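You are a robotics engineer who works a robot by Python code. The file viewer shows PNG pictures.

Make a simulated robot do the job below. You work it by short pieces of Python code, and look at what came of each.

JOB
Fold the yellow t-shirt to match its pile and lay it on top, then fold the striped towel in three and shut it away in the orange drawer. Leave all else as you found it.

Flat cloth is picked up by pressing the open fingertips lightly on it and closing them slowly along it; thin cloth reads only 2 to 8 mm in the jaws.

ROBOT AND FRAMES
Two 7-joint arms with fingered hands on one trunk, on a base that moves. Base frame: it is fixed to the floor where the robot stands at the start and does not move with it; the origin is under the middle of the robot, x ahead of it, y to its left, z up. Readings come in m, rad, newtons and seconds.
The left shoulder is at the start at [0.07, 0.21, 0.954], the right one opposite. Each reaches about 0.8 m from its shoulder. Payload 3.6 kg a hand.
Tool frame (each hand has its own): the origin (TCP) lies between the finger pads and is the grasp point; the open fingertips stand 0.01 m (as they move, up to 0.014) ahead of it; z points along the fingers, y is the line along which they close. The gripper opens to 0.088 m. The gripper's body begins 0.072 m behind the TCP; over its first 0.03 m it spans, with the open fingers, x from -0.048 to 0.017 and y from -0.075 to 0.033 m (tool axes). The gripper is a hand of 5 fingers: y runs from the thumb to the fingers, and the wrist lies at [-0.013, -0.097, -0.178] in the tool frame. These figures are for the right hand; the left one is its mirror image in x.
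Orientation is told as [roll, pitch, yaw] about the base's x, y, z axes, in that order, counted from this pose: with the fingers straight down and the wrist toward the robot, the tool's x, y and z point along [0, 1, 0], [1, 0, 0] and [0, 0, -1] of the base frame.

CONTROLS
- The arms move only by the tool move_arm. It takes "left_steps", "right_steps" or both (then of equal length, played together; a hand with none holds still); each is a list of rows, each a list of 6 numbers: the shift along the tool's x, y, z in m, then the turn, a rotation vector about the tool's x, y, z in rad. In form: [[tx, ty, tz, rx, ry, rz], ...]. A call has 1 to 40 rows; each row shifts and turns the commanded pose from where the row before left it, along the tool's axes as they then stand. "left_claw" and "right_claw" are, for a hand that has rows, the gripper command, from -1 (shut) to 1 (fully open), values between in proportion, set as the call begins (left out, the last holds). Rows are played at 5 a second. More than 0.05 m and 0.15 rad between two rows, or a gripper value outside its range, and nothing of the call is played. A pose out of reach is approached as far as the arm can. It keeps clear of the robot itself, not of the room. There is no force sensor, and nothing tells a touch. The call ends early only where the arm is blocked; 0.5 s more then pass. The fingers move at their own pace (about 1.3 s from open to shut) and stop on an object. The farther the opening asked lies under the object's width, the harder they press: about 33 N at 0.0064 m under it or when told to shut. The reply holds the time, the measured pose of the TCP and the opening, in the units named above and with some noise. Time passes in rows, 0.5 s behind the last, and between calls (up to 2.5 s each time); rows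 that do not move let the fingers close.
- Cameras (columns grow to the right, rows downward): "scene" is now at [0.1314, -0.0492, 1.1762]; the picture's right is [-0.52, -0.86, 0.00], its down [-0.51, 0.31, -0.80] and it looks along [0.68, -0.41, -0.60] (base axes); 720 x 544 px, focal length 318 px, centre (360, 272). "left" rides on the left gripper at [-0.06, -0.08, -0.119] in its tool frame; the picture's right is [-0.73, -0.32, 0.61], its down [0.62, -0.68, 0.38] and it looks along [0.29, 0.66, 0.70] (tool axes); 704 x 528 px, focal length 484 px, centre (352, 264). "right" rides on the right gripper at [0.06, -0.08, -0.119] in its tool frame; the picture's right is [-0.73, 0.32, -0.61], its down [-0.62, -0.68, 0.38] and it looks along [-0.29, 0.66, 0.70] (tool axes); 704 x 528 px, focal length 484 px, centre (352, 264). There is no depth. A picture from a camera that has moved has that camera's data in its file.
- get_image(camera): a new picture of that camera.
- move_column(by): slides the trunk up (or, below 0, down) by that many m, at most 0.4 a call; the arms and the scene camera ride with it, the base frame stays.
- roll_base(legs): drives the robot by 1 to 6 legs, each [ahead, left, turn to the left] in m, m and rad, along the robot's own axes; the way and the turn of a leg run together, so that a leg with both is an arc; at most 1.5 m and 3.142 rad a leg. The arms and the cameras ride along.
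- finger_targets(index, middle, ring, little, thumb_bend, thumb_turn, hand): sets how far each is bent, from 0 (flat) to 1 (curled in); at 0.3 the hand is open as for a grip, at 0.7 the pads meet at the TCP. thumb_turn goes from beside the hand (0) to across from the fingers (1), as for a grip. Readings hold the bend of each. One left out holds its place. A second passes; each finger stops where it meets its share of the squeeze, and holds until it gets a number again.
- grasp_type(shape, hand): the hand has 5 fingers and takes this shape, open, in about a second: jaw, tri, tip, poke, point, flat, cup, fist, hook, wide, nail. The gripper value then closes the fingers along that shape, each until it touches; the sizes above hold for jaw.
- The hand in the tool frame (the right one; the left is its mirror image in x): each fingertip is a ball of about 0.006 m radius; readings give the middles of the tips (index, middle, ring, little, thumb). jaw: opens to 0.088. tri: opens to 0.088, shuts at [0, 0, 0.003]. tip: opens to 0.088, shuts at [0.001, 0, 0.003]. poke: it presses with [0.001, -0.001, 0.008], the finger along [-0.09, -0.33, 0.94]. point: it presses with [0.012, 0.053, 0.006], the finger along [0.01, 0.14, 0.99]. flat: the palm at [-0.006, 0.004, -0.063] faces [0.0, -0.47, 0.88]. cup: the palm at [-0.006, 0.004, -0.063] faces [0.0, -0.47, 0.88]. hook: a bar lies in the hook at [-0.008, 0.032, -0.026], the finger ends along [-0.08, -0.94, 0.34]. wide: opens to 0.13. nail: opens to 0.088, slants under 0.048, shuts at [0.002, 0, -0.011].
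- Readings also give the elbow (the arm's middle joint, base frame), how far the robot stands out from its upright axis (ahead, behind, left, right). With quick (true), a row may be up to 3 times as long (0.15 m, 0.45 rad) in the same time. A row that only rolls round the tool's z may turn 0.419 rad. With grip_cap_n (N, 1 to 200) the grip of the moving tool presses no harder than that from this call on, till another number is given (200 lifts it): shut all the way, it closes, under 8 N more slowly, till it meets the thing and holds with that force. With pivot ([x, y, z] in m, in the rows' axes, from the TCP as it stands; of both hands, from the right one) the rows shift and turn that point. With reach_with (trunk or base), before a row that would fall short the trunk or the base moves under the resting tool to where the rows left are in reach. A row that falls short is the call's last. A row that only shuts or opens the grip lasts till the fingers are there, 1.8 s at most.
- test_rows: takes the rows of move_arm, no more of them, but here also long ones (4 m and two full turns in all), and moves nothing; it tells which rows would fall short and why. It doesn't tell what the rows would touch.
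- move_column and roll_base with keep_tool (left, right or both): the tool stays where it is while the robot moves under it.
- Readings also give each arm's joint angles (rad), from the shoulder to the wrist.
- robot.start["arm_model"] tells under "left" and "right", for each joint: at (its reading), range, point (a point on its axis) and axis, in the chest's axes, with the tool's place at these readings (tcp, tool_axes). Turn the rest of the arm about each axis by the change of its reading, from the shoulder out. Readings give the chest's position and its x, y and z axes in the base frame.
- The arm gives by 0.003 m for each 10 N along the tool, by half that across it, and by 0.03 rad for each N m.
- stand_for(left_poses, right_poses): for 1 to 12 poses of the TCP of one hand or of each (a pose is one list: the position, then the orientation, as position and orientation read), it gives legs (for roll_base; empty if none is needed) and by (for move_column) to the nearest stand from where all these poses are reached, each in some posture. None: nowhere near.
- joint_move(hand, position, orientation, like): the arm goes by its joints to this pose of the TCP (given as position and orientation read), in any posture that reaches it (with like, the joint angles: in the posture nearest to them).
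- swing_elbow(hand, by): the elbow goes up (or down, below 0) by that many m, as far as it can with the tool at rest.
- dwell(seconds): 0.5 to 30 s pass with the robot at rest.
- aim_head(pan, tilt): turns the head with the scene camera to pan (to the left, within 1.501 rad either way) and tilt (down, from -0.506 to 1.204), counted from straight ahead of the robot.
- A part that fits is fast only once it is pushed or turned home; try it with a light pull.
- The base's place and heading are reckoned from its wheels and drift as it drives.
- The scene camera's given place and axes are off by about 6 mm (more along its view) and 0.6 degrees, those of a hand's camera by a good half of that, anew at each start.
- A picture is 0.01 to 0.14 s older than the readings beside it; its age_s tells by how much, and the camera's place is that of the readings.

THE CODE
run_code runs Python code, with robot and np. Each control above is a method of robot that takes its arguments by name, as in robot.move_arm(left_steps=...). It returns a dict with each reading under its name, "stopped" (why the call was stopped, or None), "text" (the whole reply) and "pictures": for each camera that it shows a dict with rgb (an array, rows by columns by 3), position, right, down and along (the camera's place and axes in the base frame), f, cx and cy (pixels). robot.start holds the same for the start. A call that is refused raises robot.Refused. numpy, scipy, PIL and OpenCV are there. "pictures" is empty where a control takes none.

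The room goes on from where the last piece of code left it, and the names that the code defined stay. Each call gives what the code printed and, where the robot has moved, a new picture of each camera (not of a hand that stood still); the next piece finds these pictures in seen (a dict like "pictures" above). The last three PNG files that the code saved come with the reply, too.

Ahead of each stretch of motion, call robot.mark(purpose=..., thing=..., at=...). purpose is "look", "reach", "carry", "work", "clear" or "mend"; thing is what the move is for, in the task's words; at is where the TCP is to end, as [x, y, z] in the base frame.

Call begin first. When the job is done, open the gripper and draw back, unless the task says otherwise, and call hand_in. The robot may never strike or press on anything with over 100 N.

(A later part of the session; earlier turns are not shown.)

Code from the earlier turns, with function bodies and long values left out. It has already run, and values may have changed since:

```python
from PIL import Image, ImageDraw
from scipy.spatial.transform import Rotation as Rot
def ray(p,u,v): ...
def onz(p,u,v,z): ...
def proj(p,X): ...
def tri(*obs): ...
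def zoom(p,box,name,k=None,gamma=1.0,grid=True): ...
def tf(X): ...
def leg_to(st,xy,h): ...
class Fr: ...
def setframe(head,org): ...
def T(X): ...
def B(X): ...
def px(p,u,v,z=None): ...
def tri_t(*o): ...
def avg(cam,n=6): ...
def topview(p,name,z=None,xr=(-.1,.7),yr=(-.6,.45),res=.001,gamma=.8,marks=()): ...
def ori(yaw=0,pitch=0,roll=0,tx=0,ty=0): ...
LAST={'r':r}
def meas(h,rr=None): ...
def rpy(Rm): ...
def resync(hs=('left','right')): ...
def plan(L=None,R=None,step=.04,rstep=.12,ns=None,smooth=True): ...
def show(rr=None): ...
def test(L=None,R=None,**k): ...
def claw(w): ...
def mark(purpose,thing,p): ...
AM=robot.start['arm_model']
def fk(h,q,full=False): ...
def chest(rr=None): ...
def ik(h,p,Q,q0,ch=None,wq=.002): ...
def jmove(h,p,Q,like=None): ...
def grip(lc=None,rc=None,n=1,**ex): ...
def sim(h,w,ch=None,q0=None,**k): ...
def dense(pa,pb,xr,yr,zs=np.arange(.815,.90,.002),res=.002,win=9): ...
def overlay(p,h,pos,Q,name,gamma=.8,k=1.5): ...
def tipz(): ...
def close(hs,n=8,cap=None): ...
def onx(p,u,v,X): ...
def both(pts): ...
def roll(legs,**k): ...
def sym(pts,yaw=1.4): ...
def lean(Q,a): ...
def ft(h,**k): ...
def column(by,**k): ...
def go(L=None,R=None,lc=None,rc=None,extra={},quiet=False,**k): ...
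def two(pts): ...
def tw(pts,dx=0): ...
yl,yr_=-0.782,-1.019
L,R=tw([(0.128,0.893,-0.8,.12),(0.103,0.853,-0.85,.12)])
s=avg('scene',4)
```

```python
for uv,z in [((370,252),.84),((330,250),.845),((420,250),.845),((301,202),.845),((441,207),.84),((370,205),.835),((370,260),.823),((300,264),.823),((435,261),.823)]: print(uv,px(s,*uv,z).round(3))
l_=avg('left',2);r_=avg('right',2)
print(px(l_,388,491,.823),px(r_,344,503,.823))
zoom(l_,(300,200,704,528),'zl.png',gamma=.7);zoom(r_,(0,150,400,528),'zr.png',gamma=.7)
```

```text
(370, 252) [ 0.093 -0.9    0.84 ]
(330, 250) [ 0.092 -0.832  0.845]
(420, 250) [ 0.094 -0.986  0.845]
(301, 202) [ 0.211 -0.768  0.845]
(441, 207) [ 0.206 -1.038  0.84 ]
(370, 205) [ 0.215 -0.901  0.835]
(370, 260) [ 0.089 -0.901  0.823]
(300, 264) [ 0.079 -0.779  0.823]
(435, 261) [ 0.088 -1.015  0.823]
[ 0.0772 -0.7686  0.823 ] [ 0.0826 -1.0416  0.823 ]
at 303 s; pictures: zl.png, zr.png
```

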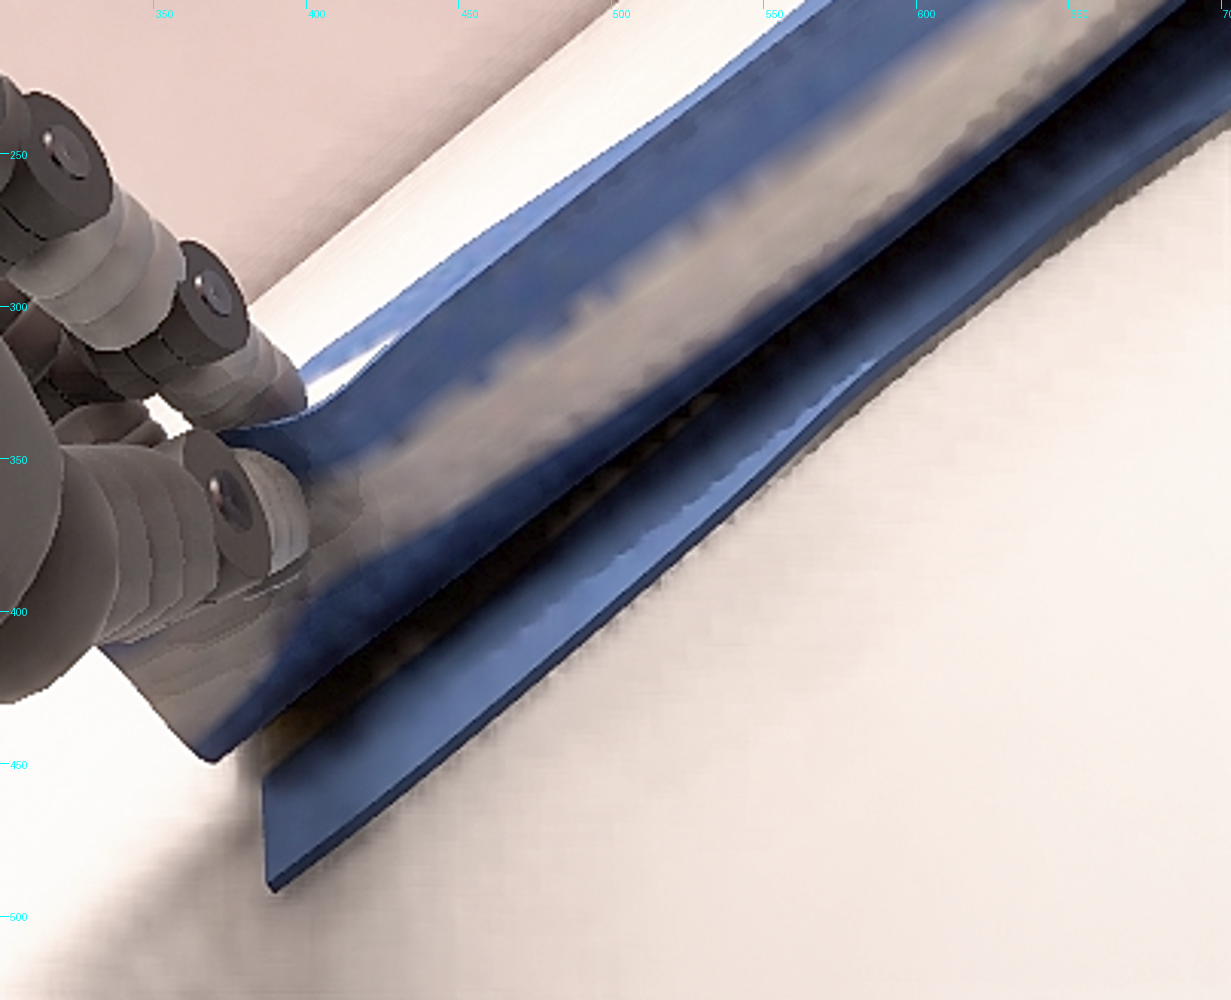

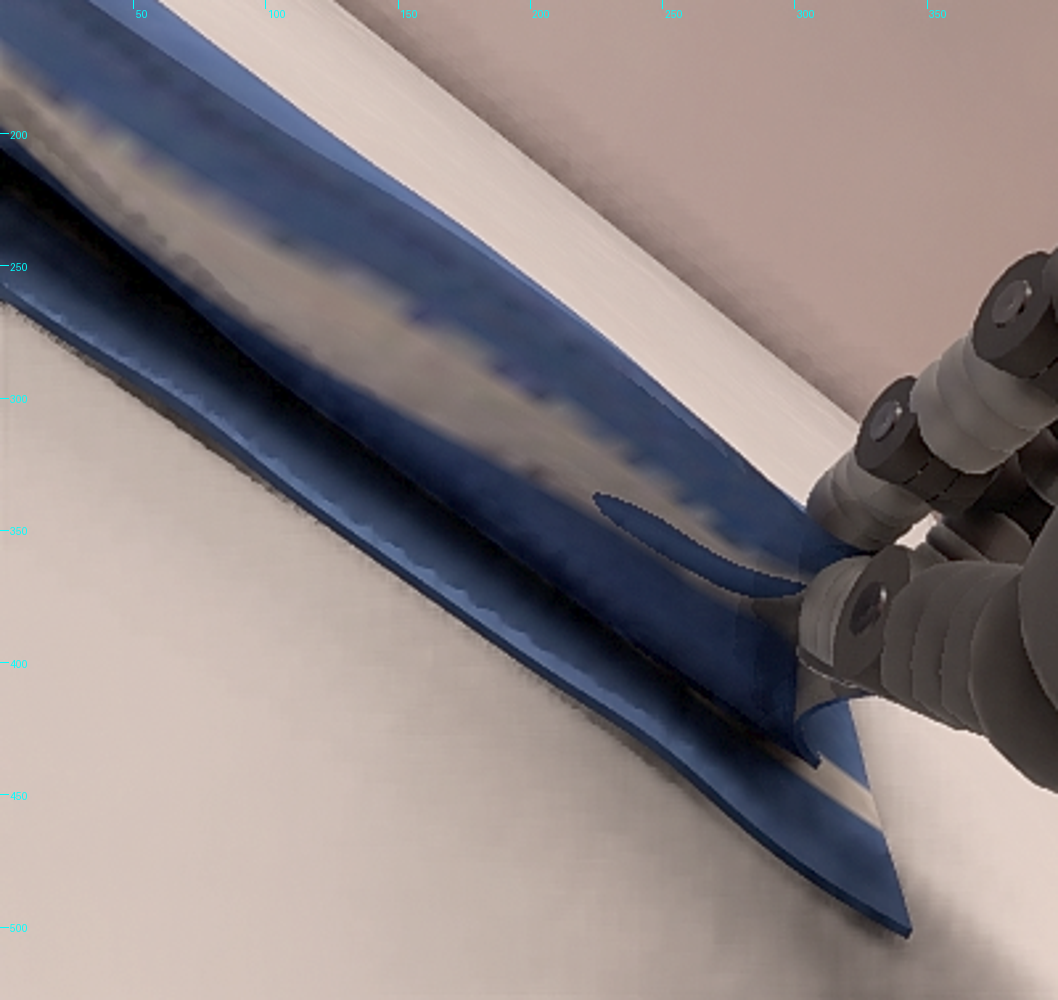

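```python
print(np.round(AM['left']['range'],2).tolist())
L,R=tw([(0.096,0.851,-0.82,.14)])
test(L,R,step=.01)
L2,R2=tw([(0.096,0.851,-0.82,.14),(0.075,0.858,-0.72,.25),(0.055,0.875,-0.6,.35)])
test(L2,R2,step=.012)
```

```text
[[-1.15, 2.97], [-0.4, 2.57], [-2.57, 2.57], [0.03, 2.51], [-2.86, 2.86], [-1.41, 1.41], [-3.0, 3.0]]
1 rows: every row is in reach
left fingertips at the last pose, as now bent (base frame): [[0.706, -0.287, 0.85], [0.718, -0.278, 0.85], [0.728, -0.266, 0.849], [0.736, -0.254, 0.857], [0.707, -0.277, 0.843]]
right fingertips at the last pose, as now bent (base frame): [[0.535, -0.433, 0.851], [0.525, -0.444, 0.851], [0.51, -0.45, 0.849], [0.498, -0.456, 0.858], [0.525, -0.431, 0.844]]
6 rows: left hand would fall short: row 5, 6 (row 5: joint 4 at its end (1 is at the shoulder); short by 0.006 m and 0.035 rad; the last pose is in reach with the trunk moved by 0.05 m; with reach_with the robot looks for a place from which the rows are in reach)
right hand would fall short: row 4, 5, 6 (row 4: joint 4 at its end (1 is at the shoulder); short by 0.003 m and 0.017 rad; the last pose is in reach with the trunk moved by 0.05 m; with reach_with the robot looks for a place from which the rows are in reach)
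left fingertips at the last pose, as now bent (base frame): [[0.678, -0.254, 0.873], [0.692, -0.248, 0.873], [0.704, -0.238, 0.873], [0.715, -0.23, 0.883], [0.681, -0.244, 0.868]]
right fingertips at the last pose, as now bent (base frame): [[0.508, -0.4, 0.874], [0.5, -0.413, 0.874], [0.487, -0.422, 0.873], [0.478, -0.431, 0.883], [0.497, -0.399, 0.869]]
at 303 s; pictures: scene
```

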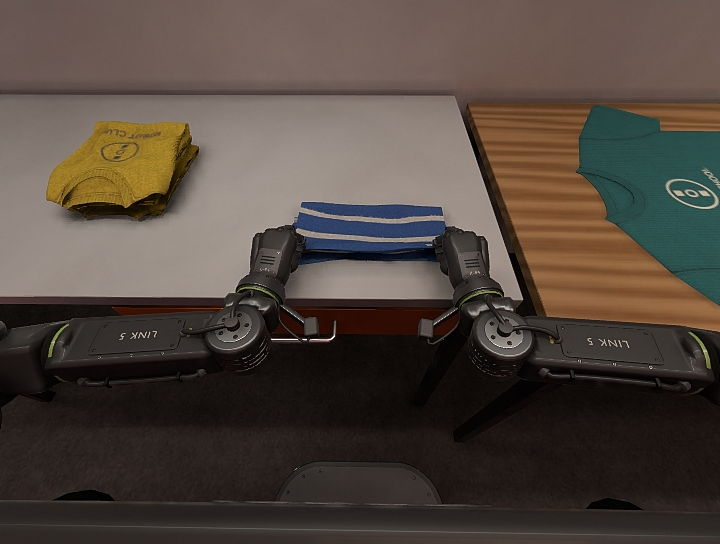

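```python
mark('work','striped towel',(0.096,-0.9,0.851))
L,R=tw([(0.096,0.851,-0.82,.12)])
go(L,R,step=.007,quiet=True)
mark('clear','striped towel',(0.072,-0.9,0.853))
grip(lc=claw(.032),rc=claw(.032),n=3)
L=[((0.073,yl+.012,0.853),ori(-.12,-.78))];R=[((0.073,yr_-.012,0.853),ori(.12,-.78))]
test(L,R,step=.008)
go(L,R,step=.008)
tipz()
```

```text
left pos [ 0.0955 -0.7808  0.8499] err [-0.0005  0.0012 -0.0011] rpy [-0.01 -0.82 -0.12] w 0.0317 q [ 0.8   0.88 -1.46  2.37 -0.58 -1.32  1.55] elb [-0.16 -0.46  0.92]
right pos [ 0.0951 -1.0189  0.851 ] err [-0.0009  0.0001  0.    ] rpy [-0.   -0.82  0.13] w 0.0333 q [ 0.86  1.   -1.53  2.4  -0.59 -1.3   1.64] elb [-0.16 -1.34  0.95]
t 305.1 stopped None chest [-0.3784 -0.8892  1.069 ]
["left joints allow a turn about the tool's z of: [1.92, -1.047]", "right joints allow a turn about the tool's z of: [1.222, -1.745]"]
4 rows: every row is in reach
left fingertips at the last pose, as now bent (base frame): [[0.71, -0.272, 0.865], [0.721, -0.263, 0.866], [0.731, -0.254, 0.868], [0.738, -0.243, 0.876], [0.696, -0.242, 0.834]]
right fingertips at the last pose, as now bent (base frame): [[0.519, -0.432, 0.866], [0.509, -0.443, 0.866], [0.498, -0.451, 0.868], [0.485, -0.457, 0.877], [0.492, -0.414, 0.835]]
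left pos [ 0.0718 -0.7682  0.8529] err [-0.0012  0.0018 -0.0001] rpy [-0.   -0.78 -0.13] w 0.0317 q [ 0.66  0.94 -1.33  2.46 -0.56 -1.31  1.46] elb [-0.19 -0.45  0.91]
right pos [ 0.0727 -1.032   0.8507] err [-0.0003 -0.001  -0.0023] rpy [ 0.01 -0.78  0.12] w 0.0333 q [ 0.78  1.07 -1.48  2.48 -0.57 -1.3   1.61] elb [-0.18 -1.35  0.95]
t 306.5 stopped None chest [-0.3786 -0.8891  1.0692]
["left joints allow a turn about the tool's z of: [4.887, -1.047]", "right joints allow a turn about the tool's z of: [0.175, -1.745]"]
left tip bottoms [0.8593 0.8602 0.8626 0.8708 0.8282] bend [0.55, 0.55, 0.56, 0.55, 0.56, 1.0]
right tip bottoms [0.8583 0.8583 0.8602 0.8684 0.8269] bend [0.55, 0.55, 0.56, 0.56, 0.54, 1.0]
at 306 s; pictures: scene, right, left
```

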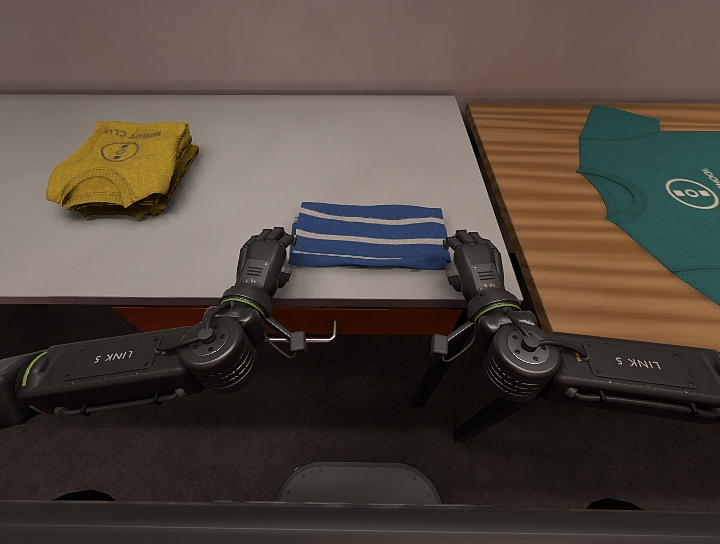

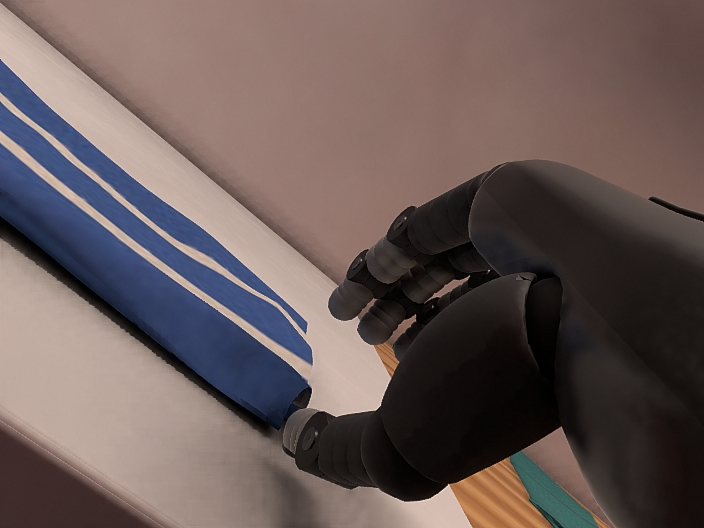

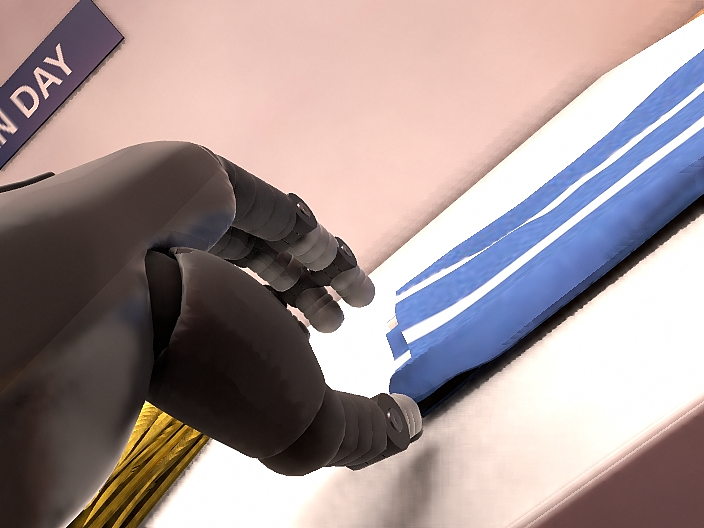

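```python
s1=avg('scene',6);zoom(s1,(270,185,470,290),'z.png',gamma=.7)
l_=avg('left',3);r_=avg('right',3)
zoom(l_,(350,230,550,450),'zl.png',gamma=.8);zoom(r_,(170,250,370,470),'zr.png',gamma=.6)
for uv,z in [((290,266),.83),((448,268),.83),((370,268),.83),((301,202),.84),((441,208),.835),((370,205),.835)]: print(uv,px(s1,*uv,z).round(3))
```

```text
(290, 266) [ 0.069 -0.764  0.83 ]
(448, 268) [ 0.067 -1.033  0.83 ]
(370, 268) [ 0.066 -0.9    0.83 ]
(301, 202) [ 0.216 -0.767  0.84 ]
(441, 208) [ 0.208 -1.039  0.835]
(370, 205) [ 0.215 -0.901  0.835]
at 306 s; pictures: z.png, zl.png, zr.png
```

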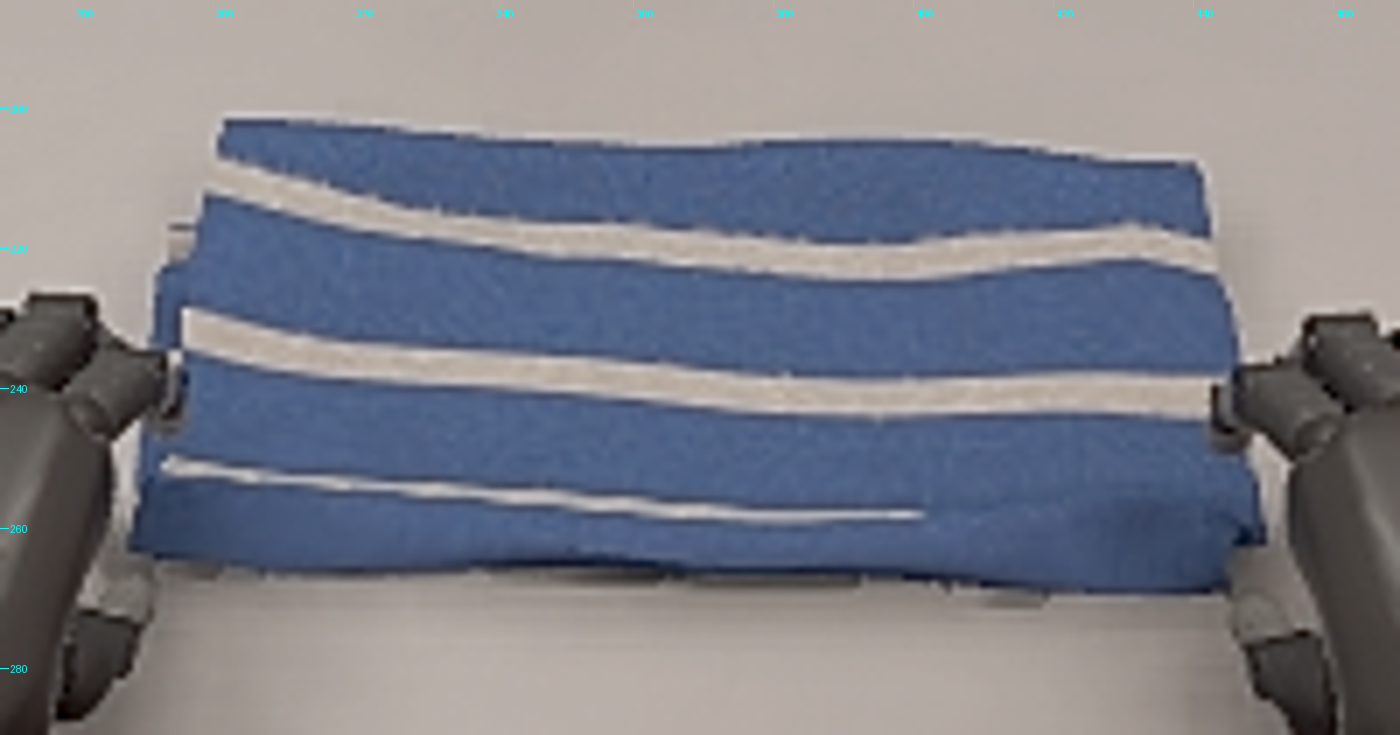

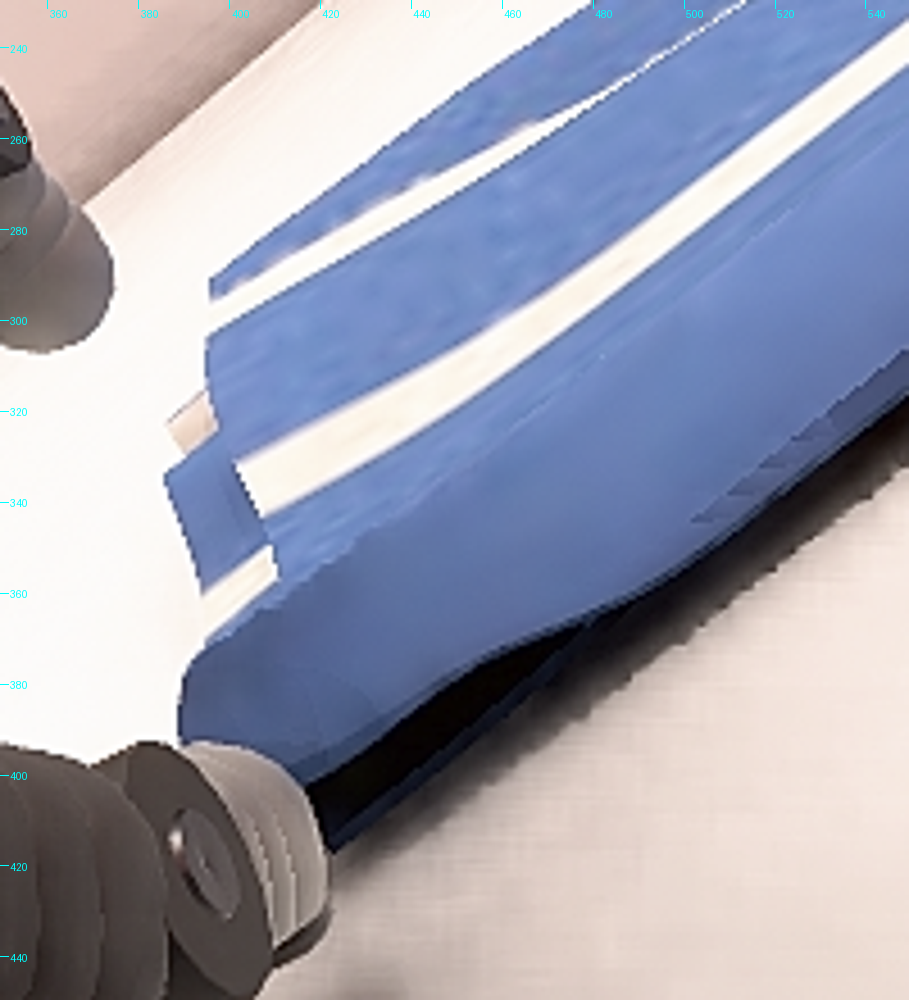

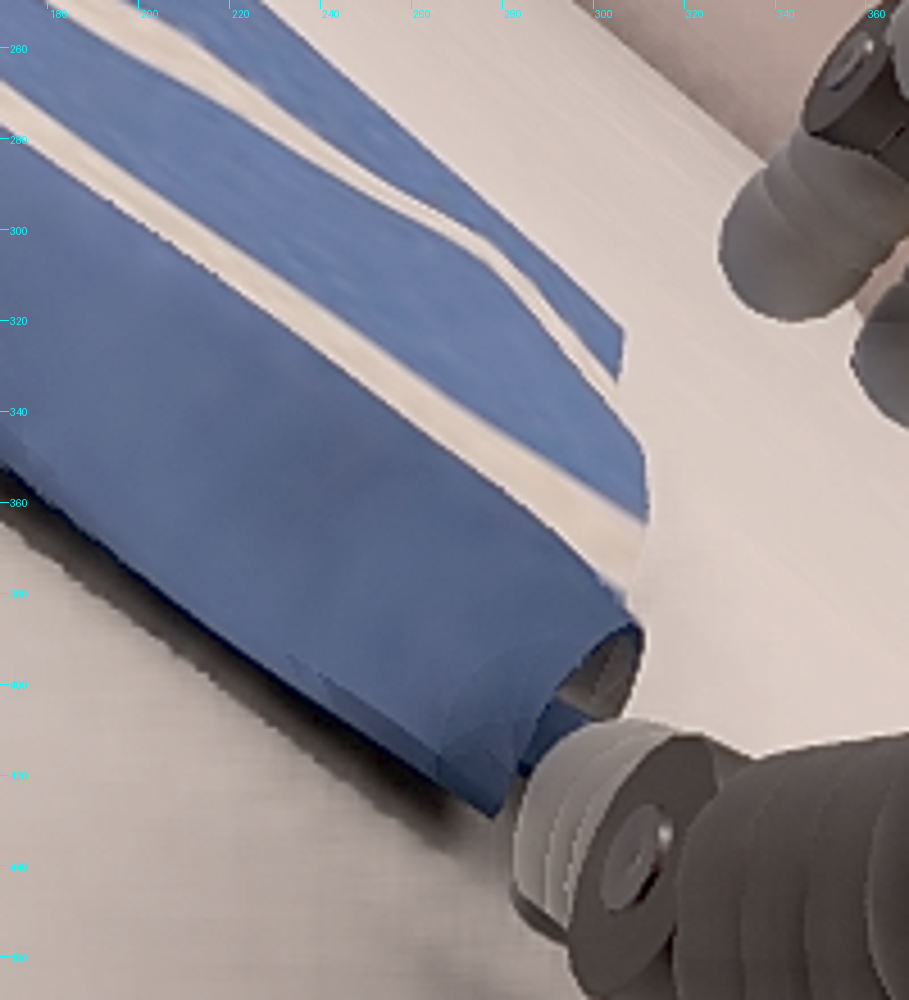

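```python
c0,C0=chest();print(c0,C0.round(3),LAST['r']['trunk travel left (down, up)'],LAST['r']['robot x, y, heading'])
print([k for k in LAST['r'].keys()])
def joints_pts(h,q,ch):
    c,C=ch;m=AM[h];P=np.array(m['point'],float).copy();A=np.array(m['axis'],float).copy();out=[]
    for i in range(7):
        Rm=Rot.from_rotvec(A[i]*(q[i]-m['at'][i])).as_matrix()
        out.append(c+C@P[i])
        for j in range(i+1,7):P[j]=P[i]+Rm@(P[j]-P[i]);A[j]=Rm@A[j]
    return np.array(out)
def chain(h,poses,ch,q0=None,pr=True):
    q=np.array(LAST['r'][h+'_joint angles']) if q0 is None else q0
    for p,Q in poses:
        q,e=ik(h,np.array(p),Q,q,ch);J=joints_pts(h,q,ch)
        if pr:print(np.round(p,3),'e %.4f'%e,q.round(2),'elb',(J[3]-ch[0]).round(2),'wr',(J[5]-ch[0]).round(2))
    return q
for cz in (1.07,1.15):
  for pt,yw in((-1.0,0),(-1.0,-.3),(-.8,-.2)):
    ch=(np.array([-.54,-.889,cz]),C0);print('cz',cz,'pitch',pt,'yaw',yw)
    chain('left',[((-.09,-.768,.85),ori(-.12,-.78))]+[((x,-.745,.745),ori(yw,pt)) for x in(-.03,-.12,-.2,-.26,-.31)],ch)
```

```text
[-0.3786 -0.8891  1.0692] [[ 1.    -0.01   0.002]
 [ 0.01   1.    -0.   ]
 [-0.002  0.     1.   ]] [-0.606, 0.334] [0.3166, 0.0124, -0.859]
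['stopped', 'text', 't', 'left_position', 'left_orientation', 'left_gripper_width', 'left_shape', 'left_bend', 'left_fingertips', 'left_joint angles', 'left_elbow', 'right_position', 'right_orientation', 'right_gripper_width', 'right_shape', 'right_bend', 'right_fingertips', 'right_joint angles', 'right_elbow', "left joints allow a turn about the tool's z of", "right joints allow a turn about the tool's z of", 'trunk travel left (down, up)', 'robot x, y, heading', 'stands out', 'chest position', 'chest axes', 'head pan, tilt', 'pictures']
cz 1.07 pitch -1.0 yaw 0
[-0.09  -0.768  0.85 ] e 0.0000 [ 0.65  0.93 -1.33  2.45 -0.57 -1.31  1.47] elb [ 0.19  0.44 -0.16] wr [ 0.26  0.16 -0.16]
[-0.03  -0.745  0.745] e 0.0000 [ 0.57  0.76 -1.46  1.89 -1.07 -1.26  1.92] elb [ 0.2  0.4 -0.2] wr [ 0.31  0.16 -0.31]
[-0.12  -0.745  0.745] e 0.0000 [ 0.38  0.84 -1.48  2.09 -1.24 -1.39  1.85] elb [ 0.15  0.42 -0.21] wr [ 0.22  0.16 -0.31]
[-0.2   -0.745  0.745] e 0.0000 [ 0.03  0.87 -1.35  2.2  -1.48 -1.39  1.81] elb [ 0.08  0.43 -0.22] wr [ 0.14  0.16 -0.31]
[-0.26  -0.745  0.745] e 0.0000 [-0.23  0.87 -1.27  2.23 -1.69 -1.39  1.82] elb [ 0.02  0.43 -0.22] wr [ 0.08  0.16 -0.31]
[-0.31  -0.745  0.745] e 0.0000 [-0.45  0.86 -1.2   2.22 -1.87 -1.39  1.86] elb [-0.02  0.42 -0.2 ] wr [ 0.03  0.16 -0.31]
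cz 1.07 pitch -1.0 yaw -0.3
[-0.09  -0.768  0.85 ] e 0.0000 [ 0.65  0.93 -1.33  2.45 -0.57 -1.31  1.47] elb [ 0.19  0.44 -0.16] wr [ 0.26  0.16 -0.16]
[-0.03  -0.745  0.745] e 0.0001 [ 0.65  0.91 -1.52  1.87 -1.24 -0.95  2.18] elb [ 0.19  0.44 -0.17] wr [ 0.32  0.22 -0.31]
[-0.12  -0.745  0.745] e 0.0000 [ 0.51  1.01 -1.59  2.09 -1.35 -1.12  2.11] elb [ 0.15  0.46 -0.16] wr [ 0.23  0.22 -0.31]
[-0.2   -0.745  0.745] e 0.0000 [ 0.37  1.07 -1.69  2.21 -1.51 -1.26  2.05] elb [ 0.12  0.47 -0.16] wr [ 0.15  0.22 -0.31]
[-0.26  -0.745  0.745] e 0.0000 [ 0.25  1.08 -1.77  2.25 -1.66 -1.37  2.02] elb [ 0.1   0.47 -0.17] wr [ 0.09  0.22 -0.31]
[-0.31  -0.745  0.745] e 0.0000 [ 0.01  1.09 -1.67  2.25 -1.82 -1.39  2.  ] elb [ 0.06  0.47 -0.17] wr [ 0.04  0.22 -0.31]
cz 1.07 pitch -0.8 yaw -0.2
[-0.09  -0.768  0.85 ] e 0.0000 [ 0.65  0.93 -1.33  2.45 -0.57 -1.31  1.47] elb [ 0.19  0.44 -0.16] wr [ 0.26  0.16 -0.16]
[-0.03  -0.745  0.745] e 0.0000 [ 0.6   0.9  -1.38  2.   -0.84 -0.93  1.82] elb [ 0.19  0.44 -0.17] wr [ 0.32  0.2  -0.27]
[-0.12  -0.745  0.745] e 0.0000 [ 0.45  1.01 -1.46  2.22 -1.   -1.1   1.81] elb [ 0.15  0.46 -0.17] wr [ 0.23  0.2  -0.27]
[-0.2   -0.745  0.745] e 0.0000 [ 0.29  1.06 -1.56  2.35 -1.21 -1.25  1.81] elb [ 0.11  0.47 -0.17] wr [ 0.15  0.2  -0.27]
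[-0.26  -0.745  0.745] e 0.0000 [ 0.17  1.08 -1.65  2.4  -1.4  -1.35  1.81] elb [ 0.09  0.47 -0.17] wr [ 0.09  0.2  -0.27]
[-0.31  -0.745  0.745] e 0.0000 [-0.02  1.08 -1.65  2.4  -1.58 -1.39  1.81] elb [ 0.06  0.47 -0.17] wr [ 0.04  0.2  -0.27]
cz 1.15 pitch -1.0 yaw 0
[-0.09  -0.768  0.85 ] e 0.0000 [ 0.54  0.88 -1.42  2.24 -0.8  -1.22  1.65] elb [ 0.18  0.43 -0.18] wr [ 0.26  0.16 -0.24]
[-0.03  -0.745  0.745] e 0.0000 [ 0.51  0.64 -1.51  1.58 -1.21 -1.26  2.14] elb [ 0.2   0.37 -0.23] wr [ 0.31  0.16 -0.39]
[-0.12  -0.745  0.745] e 0.0000 [ 0.34  0.72 -1.53  1.78 -1.33 -1.39  2.07] elb [ 0.15  0.39 -0.23] wr [ 0.22  0.16 -0.39]
[-0.2   -0.745  0.745] e 0.0000 [ 0.02  0.76 -1.37  1.88 -1.56 -1.39  2.02] elb [ 0.08  0.4  -0.24] wr [ 0.14  0.16 -0.39]
[-0.26  -0.745  0.745] e 0.0000 [-0.22  0.75 -1.26  1.9  -1.74 -1.39  2.04] elb [ 0.02  0.4  -0.24] wr [ 0.08  0.16 -0.39]
[-0.31  -0.745  0.745] e 0.0000 [-0.42  0.73 -1.16  1.9  -1.9  -1.39  2.08] elb [-0.03  0.4  -0.23] wr [ 0.03  0.16 -0.39]
cz 1.15 pitch -1.0 yaw -0.3
[-0.09  -0.768  0.85 ] e 0.0000 [ 0.54  0.88 -1.42  2.24 -0.8  -1.22  1.65] elb [ 0.18  0.43 -0.18] wr [ 0.26  0.16 -0.24]
[-0.03  -0.745  0.745] e 0.0001 [ 0.63  0.76 -1.64  1.56 -1.4  -1.04  2.41] elb [ 0.2  0.4 -0.2] wr [ 0.32  0.22 -0.39]
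[-0.12  -0.745  0.745] e 0.0000 [ 0.49  0.86 -1.7   1.77 -1.47 -1.2   2.3 ] elb [ 0.17  0.43 -0.2 ] wr [ 0.23  0.22 -0.39]
[-0.2   -0.745  0.745] e 0.0000 [ 0.37  0.91 -1.76  1.88 -1.57 -1.34  2.23] elb [ 0.13  0.44 -0.2 ] wr [ 0.15  0.22 -0.39]
[-0.26  -0.745  0.745] e 0.0000 [ 0.18  0.93 -1.71  1.92 -1.71 -1.39  2.19] elb [ 0.1   0.44 -0.2 ] wr [ 0.09  0.22 -0.39]
[-0.31  -0.745  0.745] e 0.0000 [-0.06  0.94 -1.57  1.92 -1.86 -1.39  2.19] elb [ 0.05  0.44 -0.21] wr [ 0.04  0.22 -0.39]
cz 1.15 pitch -0.8 yaw -0.2
[-0.09  -0.768  0.85 ] e 0.0000 [ 0.54  0.88 -1.42  2.24 -0.8  -1.22  1.65] elb [ 0.18  0.43 -0.18] wr [ 0.26  0.16 -0.24]
[-0.03  -0.745  0.745] e 0.0000 [ 0.56  0.79 -1.48  1.72 -1.06 -0.92  2.06] elb [ 0.19  0.41 -0.2 ] wr [ 0.32  0.2  -0.35]
[-0.12  -0.745  0.745] e 0.0000 [ 0.41  0.89 -1.54  1.93 -1.17 -1.1   2.03] elb [ 0.15  0.43 -0.2 ] wr [ 0.23  0.2  -0.35]
[-0.2   -0.745  0.745] e 0.0000 [ 0.28  0.94 -1.62  2.05 -1.32 -1.25  2.01] elb [ 0.12  0.44 -0.2 ] wr [ 0.15  0.2  -0.35]
[-0.26  -0.745  0.745] e 0.0000 [ 0.17  0.95 -1.69  2.09 -1.45 -1.36  2.  ] elb [ 0.09  0.45 -0.2 ] wr [ 0.09  0.2  -0.35]
[-0.31  -0.745  0.745] e 0.0000 [-0.01  0.96 -1.64  2.09 -1.59 -1.39  1.99] elb [ 0.06  0.45 -0.2 ] wr [ 0.04  0.2  -0.35]
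at 306 s; pictures: none, as the robot has not moved
```

```python
def carry_poses(h,yc=-.80):
    sg=1 if h=='left' else -1
    yw=-sg*.12
    return [((0.05,-.9+sg*.12,.9),ori(yw,-.3)),((.195,-.9+sg*.118,.831),ori(yw,.1)),((.14,-.9+sg*.118,.94),ori(yw,.0)),((-.05,-.85+sg*.118,.96),ori(yw*2,0)),((-.17,yc+sg*.118,.84),ori(yw*2,0.1)),((-.13,yc+sg*.118,.76),ori(yw*2,0.2)),((-.09,yc+sg*.118,.715),ori(yw*2,0.3))]
for bx,cz in ((-.54,1.07),(-.53,1.12),(-.52,1.15)):
    ch=(np.array([bx,-.87,cz]),C0);print('----',bx,cz)
    for h in('left','right'):chain(h,carry_poses(h),ch)
print(LAST['r']['stands out'])
```

```text
---- -0.54 1.07
[ 0.05 -0.78  0.9 ] e 0.0001 [ 1.1   0.59 -1.08  1.91  0.46 -1.36  0.99] elb [ 0.31  0.36 -0.11] wr [ 0.45  0.12 -0.03]
[ 0.195 -0.782  0.831] e 0.0023 [ 1.41 -0.09 -0.87  0.23  0.76 -1.01  0.17] elb [ 0.37  0.16 -0.03] wr [ 0.66  0.11 -0.05]
[ 0.14  -0.782  0.94 ] e 0.0001 [ 1.37  0.29 -1.02  1.17  0.82 -1.39  0.59] elb [ 0.36  0.28 -0.04] wr [0.59 0.11 0.05]
[-0.05  -0.732  0.96 ] e 0.0000 [ 1.6   0.89 -1.37  2.12  1.16 -1.39  1.  ] elb [0.28 0.43 0.01] wr [0.4  0.17 0.07]
[-0.17  -0.682  0.84 ] e 0.0083 [ 1.41  1.21 -1.58  2.49  0.94 -1.26  1.12] elb [ 0.2   0.49 -0.02] wr [ 0.31  0.22 -0.04]
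[-0.13  -0.682  0.76 ] e 0.0000 [ 1.28  1.07 -1.67  2.25  0.83 -1.15  1.08] elb [ 0.23  0.47 -0.05] wr [ 0.36  0.21 -0.12]
[-0.09  -0.682  0.715] e 0.0000 [ 1.25  0.93 -1.69  1.96  0.95 -1.08  0.95] elb [ 0.26  0.44 -0.07] wr [ 0.41  0.21 -0.16]
[ 0.05 -1.02  0.9 ] e 0.0001 [ 1.22  0.85 -1.23  1.97  0.59 -1.18  1.05] elb [ 0.28 -0.42 -0.07] wr [ 0.45 -0.18 -0.03]
[ 0.195 -1.018  0.831] e 0.0002 [ 1.36  0.18 -1.08  0.54  0.97 -1.08  0.21] elb [ 0.37 -0.23 -0.05] wr [ 0.66 -0.17 -0.05]
[ 0.14  -1.018  0.94 ] e 0.0000 [ 1.37  0.48 -1.04  1.25  0.92 -1.36  0.53] elb [ 0.35 -0.32 -0.04] wr [ 0.59 -0.17  0.05]
[-0.05  -0.968  0.96 ] e 0.0001 [ 1.67  0.8  -1.46  2.12  1.16 -1.39  1.11] elb [ 0.3  -0.41  0.03] wr [ 0.4  -0.13  0.07]
[-0.17  -0.918  0.84 ] e 0.0000 [ 1.67  0.62 -1.85  2.42  0.9  -1.39  1.68] elb [ 0.34 -0.36  0.02] wr [ 0.3  -0.08 -0.04]
[-0.13  -0.918  0.76 ] e 0.0000 [ 1.53  0.58 -1.94  2.15  0.85 -1.21  1.54] elb [ 0.34 -0.35 -0.02] wr [ 0.36 -0.07 -0.12]
[-0.09  -0.918  0.715] e 0.0000 [ 1.46  0.51 -1.95  1.87  0.97 -1.08  1.35] elb [ 0.35 -0.33 -0.04] wr [ 0.41 -0.07 -0.16]
---- -0.53 1.12
[ 0.05 -0.78  0.9 ] e 0.0000 [ 1.02  0.62 -1.15  1.92  0.36 -1.28  1.07] elb [ 0.3   0.37 -0.13] wr [ 0.44  0.12 -0.08]
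[ 0.195 -0.782  0.831] e 0.0007 [ 1.3  -0.06 -0.92  0.32  0.74 -0.97  0.22] elb [ 0.36  0.17 -0.06] wr [ 0.65  0.11 -0.1 ]
[ 0.14  -0.782  0.94 ] e 0.0000 [ 1.2   0.28 -0.91  1.25  0.67 -1.39  0.58] elb [ 0.35  0.28 -0.09] wr [ 0.58  0.11 -0.  ]
[-0.05  -0.732  0.96 ] e 0.0001 [ 1.39  0.9  -1.3   2.19  1.01 -1.39  1.02] elb [ 0.27  0.44 -0.03] wr [0.39 0.17 0.02]
[-0.17  -0.682  0.84 ] e 0.0050 [ 1.13  1.21 -1.52  2.49  0.71 -1.23  1.15] elb [ 0.19  0.49 -0.06] wr [ 0.29  0.22 -0.09]
[-0.13  -0.682  0.76 ] e 0.0000 [ 1.05  1.05 -1.59  2.19  0.68 -1.11  1.08] elb [ 0.22  0.47 -0.09] wr [ 0.35  0.21 -0.17]
[-0.09  -0.682  0.715] e 0.0000 [ 1.04  0.9  -1.6   1.9   0.82 -1.05  0.94] elb [ 0.25  0.44 -0.11] wr [ 0.4   0.21 -0.21]
[ 0.05 -1.02  0.9 ] e 0.0001 [ 1.15  0.87 -1.32  1.98  0.47 -1.11  1.15] elb [ 0.27 -0.42 -0.08] wr [ 0.44 -0.18 -0.08]
[ 0.195 -1.018  0.831] e 0.0002 [ 1.27  0.21 -1.12  0.6   0.95 -1.    0.26] elb [ 0.37 -0.24 -0.08] wr [ 0.65 -0.17 -0.1 ]
[ 0.14  -1.018  0.94 ] e 0.0000 [ 1.28  0.52 -1.08  1.33  0.88 -1.29  0.59] elb [ 0.34 -0.34 -0.07] wr [ 0.58 -0.17 -0.  ]
[-0.05  -0.968  0.96 ] e 0.0001 [ 1.5   0.82 -1.43  2.18  1.   -1.39  1.15] elb [ 0.3  -0.41 -0.01] wr [ 0.39 -0.13  0.02]
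[-0.17  -0.918  0.84 ] e 0.0001 [ 1.54  0.6  -1.93  2.41  0.71 -1.39  1.73] elb [ 0.34 -0.36 -0.02] wr [ 0.29 -0.08 -0.09]
[-0.13  -0.918  0.76 ] e 0.0000 [ 1.42  0.55 -2.    2.1   0.7  -1.18  1.6 ] elb [ 0.34 -0.34 -0.05] wr [ 0.35 -0.07 -0.17]
[-0.09  -0.918  0.715] e 0.0000 [ 1.37  0.47 -2.    1.8   0.86 -1.02  1.4 ] elb [ 0.35 -0.32 -0.07] wr [ 0.4  -0.07 -0.21]
---- -0.52 1.15
[ 0.05 -0.78  0.9 ] e 0.0000 [ 0.97  0.64 -1.2   1.93  0.29 -1.25  1.12] elb [ 0.29  0.37 -0.14] wr [ 0.43  0.12 -0.11]
[ 0.195 -0.782  0.831] e 0.0003 [ 1.22 -0.01 -0.97  0.44  0.74 -0.96  0.29] elb [ 0.36  0.19 -0.09] wr [ 0.64  0.11 -0.13]
[ 0.14  -0.782  0.94 ] e 0.0000 [ 1.14  0.31 -0.94  1.3   0.64 -1.36  0.62] elb [ 0.34  0.29 -0.11] wr [ 0.57  0.11 -0.03]
[-0.05  -0.732  0.96 ] e 0.0001 [ 1.26  0.91 -1.26  2.23  0.9  -1.39  1.03] elb [ 0.27  0.44 -0.06] wr [ 0.38  0.17 -0.01]
[-0.17  -0.682  0.84 ] e 0.0014 [ 0.95  1.21 -1.47  2.49  0.56 -1.22  1.17] elb [ 0.18  0.49 -0.08] wr [ 0.28  0.22 -0.12]
[-0.13  -0.682  0.76 ] e 0.0000 [ 0.9   1.04 -1.52  2.16  0.58 -1.09  1.08] elb [ 0.21  0.46 -0.11] wr [ 0.34  0.21 -0.2 ]
[-0.09  -0.682  0.715] e 0.0000 [ 0.92  0.89 -1.54  1.86  0.73 -1.03  0.93] elb [ 0.24  0.43 -0.13] wr [ 0.39  0.21 -0.24]
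[ 0.05 -1.02  0.9 ] e 0.0001 [ 1.11  0.88 -1.36  1.99  0.38 -1.08  1.21] elb [ 0.27 -0.43 -0.09] wr [ 0.43 -0.18 -0.11]
[ 0.195 -1.018  0.831] e 0.0002 [ 1.21  0.24 -1.15  0.65  0.94 -0.96  0.31] elb [ 0.36 -0.25 -0.1 ] wr [ 0.64 -0.17 -0.13]
[ 0.14  -1.018  0.94 ] e 0.0000 [ 1.22  0.55 -1.11  1.38  0.85 -1.24  0.64] elb [ 0.33 -0.34 -0.08] wr [ 0.57 -0.17 -0.03]
[-0.05  -0.968  0.96 ] e 0.0001 [ 1.39  0.83 -1.41  2.22  0.9  -1.39  1.17] elb [ 0.3  -0.41 -0.04] wr [ 0.38 -0.13 -0.01]
[-0.17  -0.918  0.84 ] e 0.0001 [ 1.47  0.58 -1.99  2.39  0.6  -1.39  1.77] elb [ 0.34 -0.35 -0.04] wr [ 0.28 -0.08 -0.12]
[-0.13  -0.918  0.76 ] e 0.0000 [ 1.36  0.53 -2.05  2.07  0.62 -1.16  1.65] elb [ 0.34 -0.34 -0.07] wr [ 0.34 -0.07 -0.2 ]
[-0.09  -0.918  0.715] e 0.0000 [ 1.31  0.45 -2.05  1.77  0.79 -0.98  1.45] elb [ 0.35 -0.32 -0.09] wr [ 0.39 -0.07 -0.24]
[0.486, 0.267, 0.508, 0.529]
at 306 s; pictures: none, as the robot has not moved
```

```python
mark('clear','striped towel',(-0.07,-0.885,0.933))
roll([[-0.142,0.015,0]]);resync()
column(0.08)
s2=avg('scene',6);l_=avg('left',3);r_=avg('right',3)
Image.fromarray((255*(s2['rgb']/255.)**.7).astype(np.uint8)).resize((1440,1088),Image.BICUBIC).save('s.png')
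```

```text
left pos [-0.0704 -0.7528  0.8505] err [-0.0015 -0.0026 -0.0025] rpy [ 0.   -0.78 -0.12] w 0.0318 q [ 0.66  0.94 -1.33  2.46 -0.56 -1.31  1.46] elb [-0.33 -0.43  0.91]
right pos [-0.0698 -1.0182  0.8512] err [-0.0014 -0.007  -0.0018] rpy [ 0.01 -0.78  0.13] w 0.0333 q [ 0.79  1.07 -1.48  2.48 -0.57 -1.3   1.61] elb [-0.33 -1.34  0.95]
t 308.4 stopped None chest [-0.5229 -0.8732  1.0686]
left pos [-0.0708 -0.7526  0.931 ] err [0. 0. 0.] rpy [ 0.   -0.78 -0.13] w 0.0318 q [ 0.66  0.94 -1.33  2.46 -0.56 -1.31  1.46] elb [-0.33 -0.43  0.99]
right pos [-0.0704 -1.0171  0.9322] err [0. 0. 0.] rpy [ 0.01 -0.78  0.12] w 0.0333 q [ 0.79  1.07 -1.48  2.48 -0.57 -1.3   1.61] elb [-0.32 -1.34  1.03]
t 309.9 stopped None chest [-0.5225 -0.8746  1.1486]
at 310 s; pictures: scene, right, left, s.png
```

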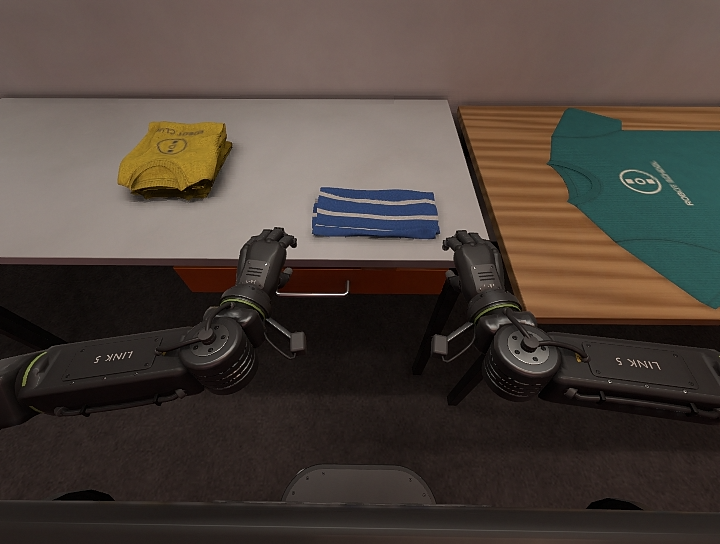

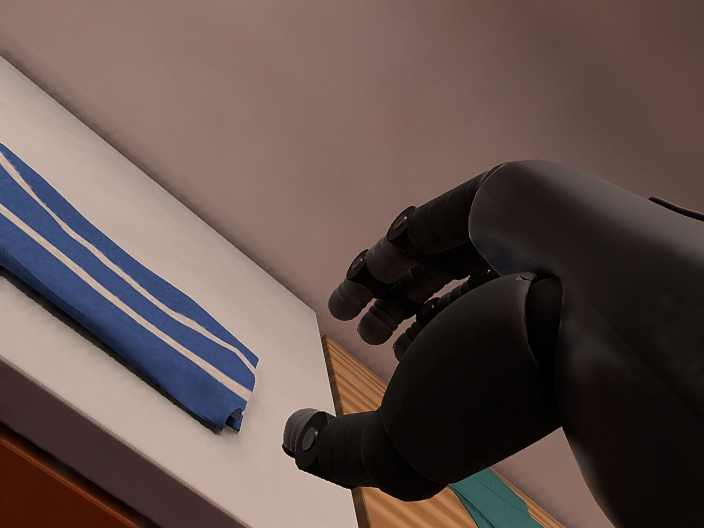

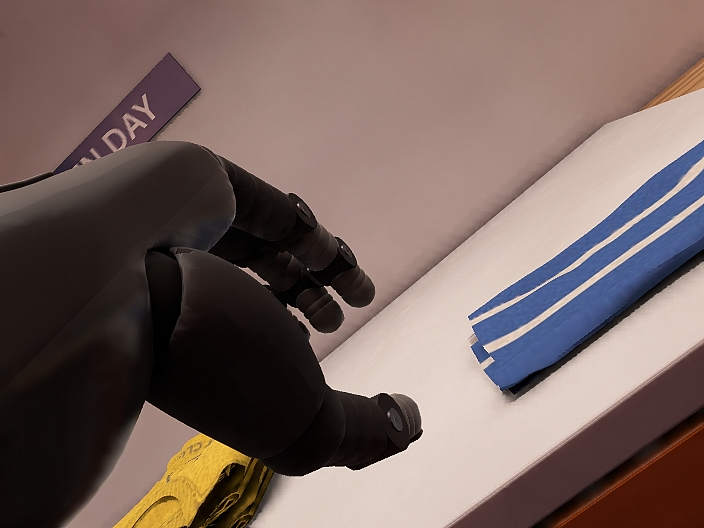

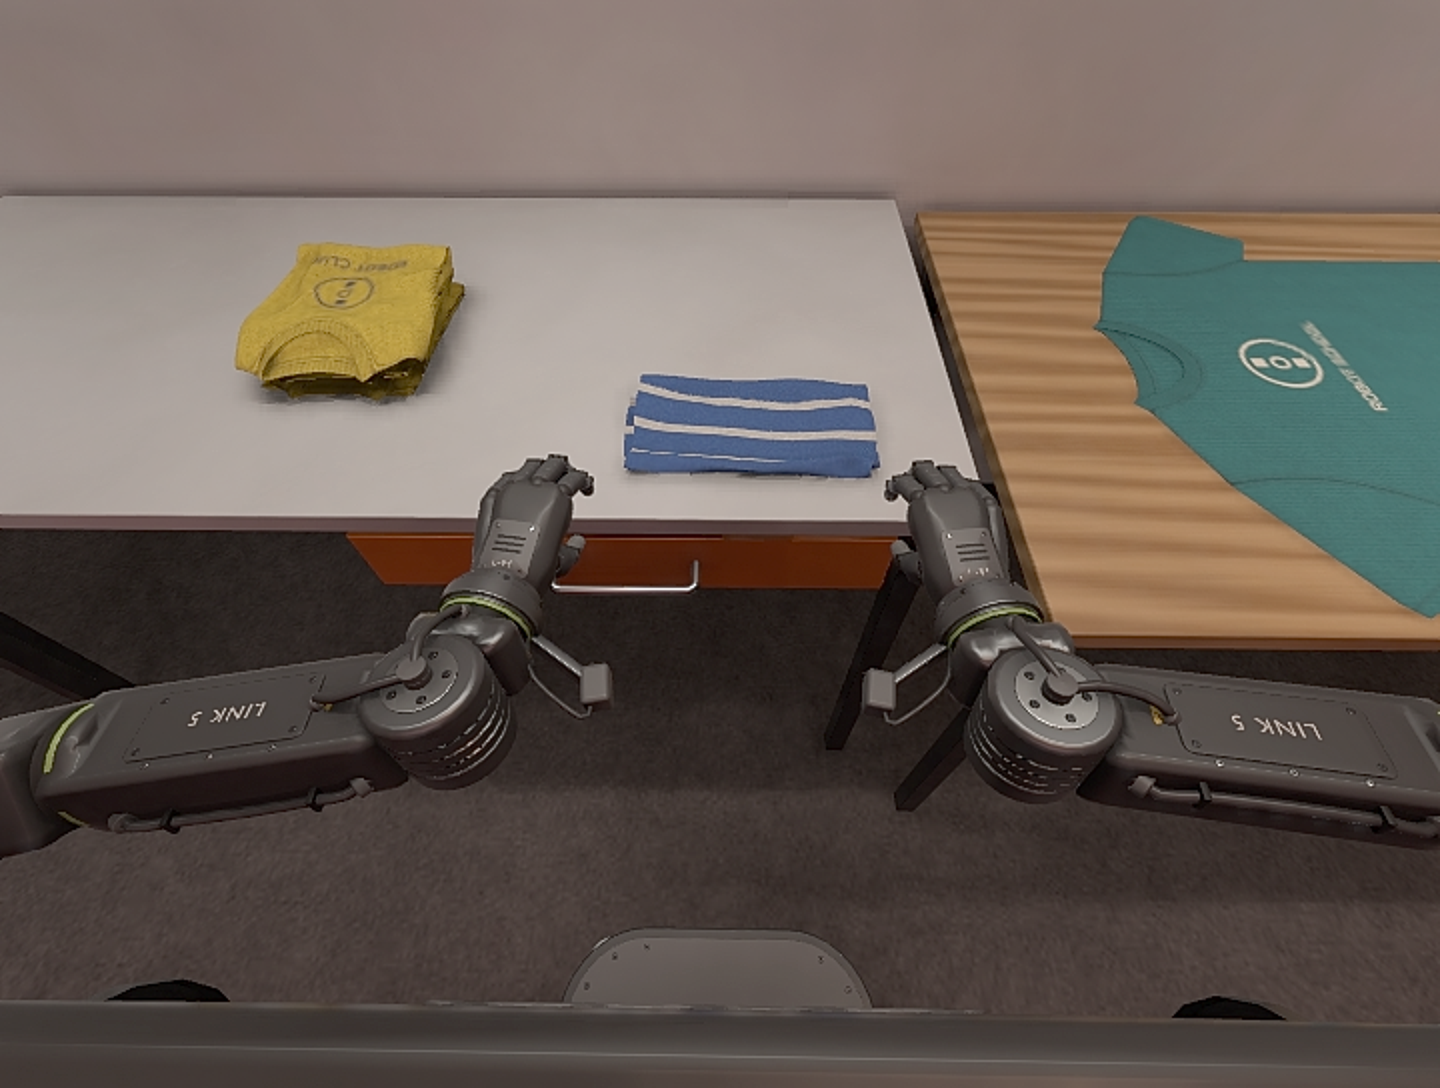

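```python
zoom(s2,(265,250,365,310),'z2.png',gamma=.7);zoom(s1,(260,290,360,355),'z1.png',gamma=.7)
print('edge',px(s2,400,259),px(s2,100,257), px(s1,370,299))
print('hand edge',px(l_,704,343),px(l_,450,527),px(r_,0,354),px(r_,220,527))
```

```text
edge [ 0.0108 -0.9508  0.822 ] [ 0.0079 -0.3247  0.822 ] [ 0.0098 -0.9002  0.822 ]
hand edge [ 0.0081 -0.8528  0.822 ] [ 0.0059 -0.706   0.822 ] [ 0.0028 -0.9217  0.822 ] [-0.0083 -1.0462  0.822 ]
at 310 s; pictures: z2.png, z1.png
```

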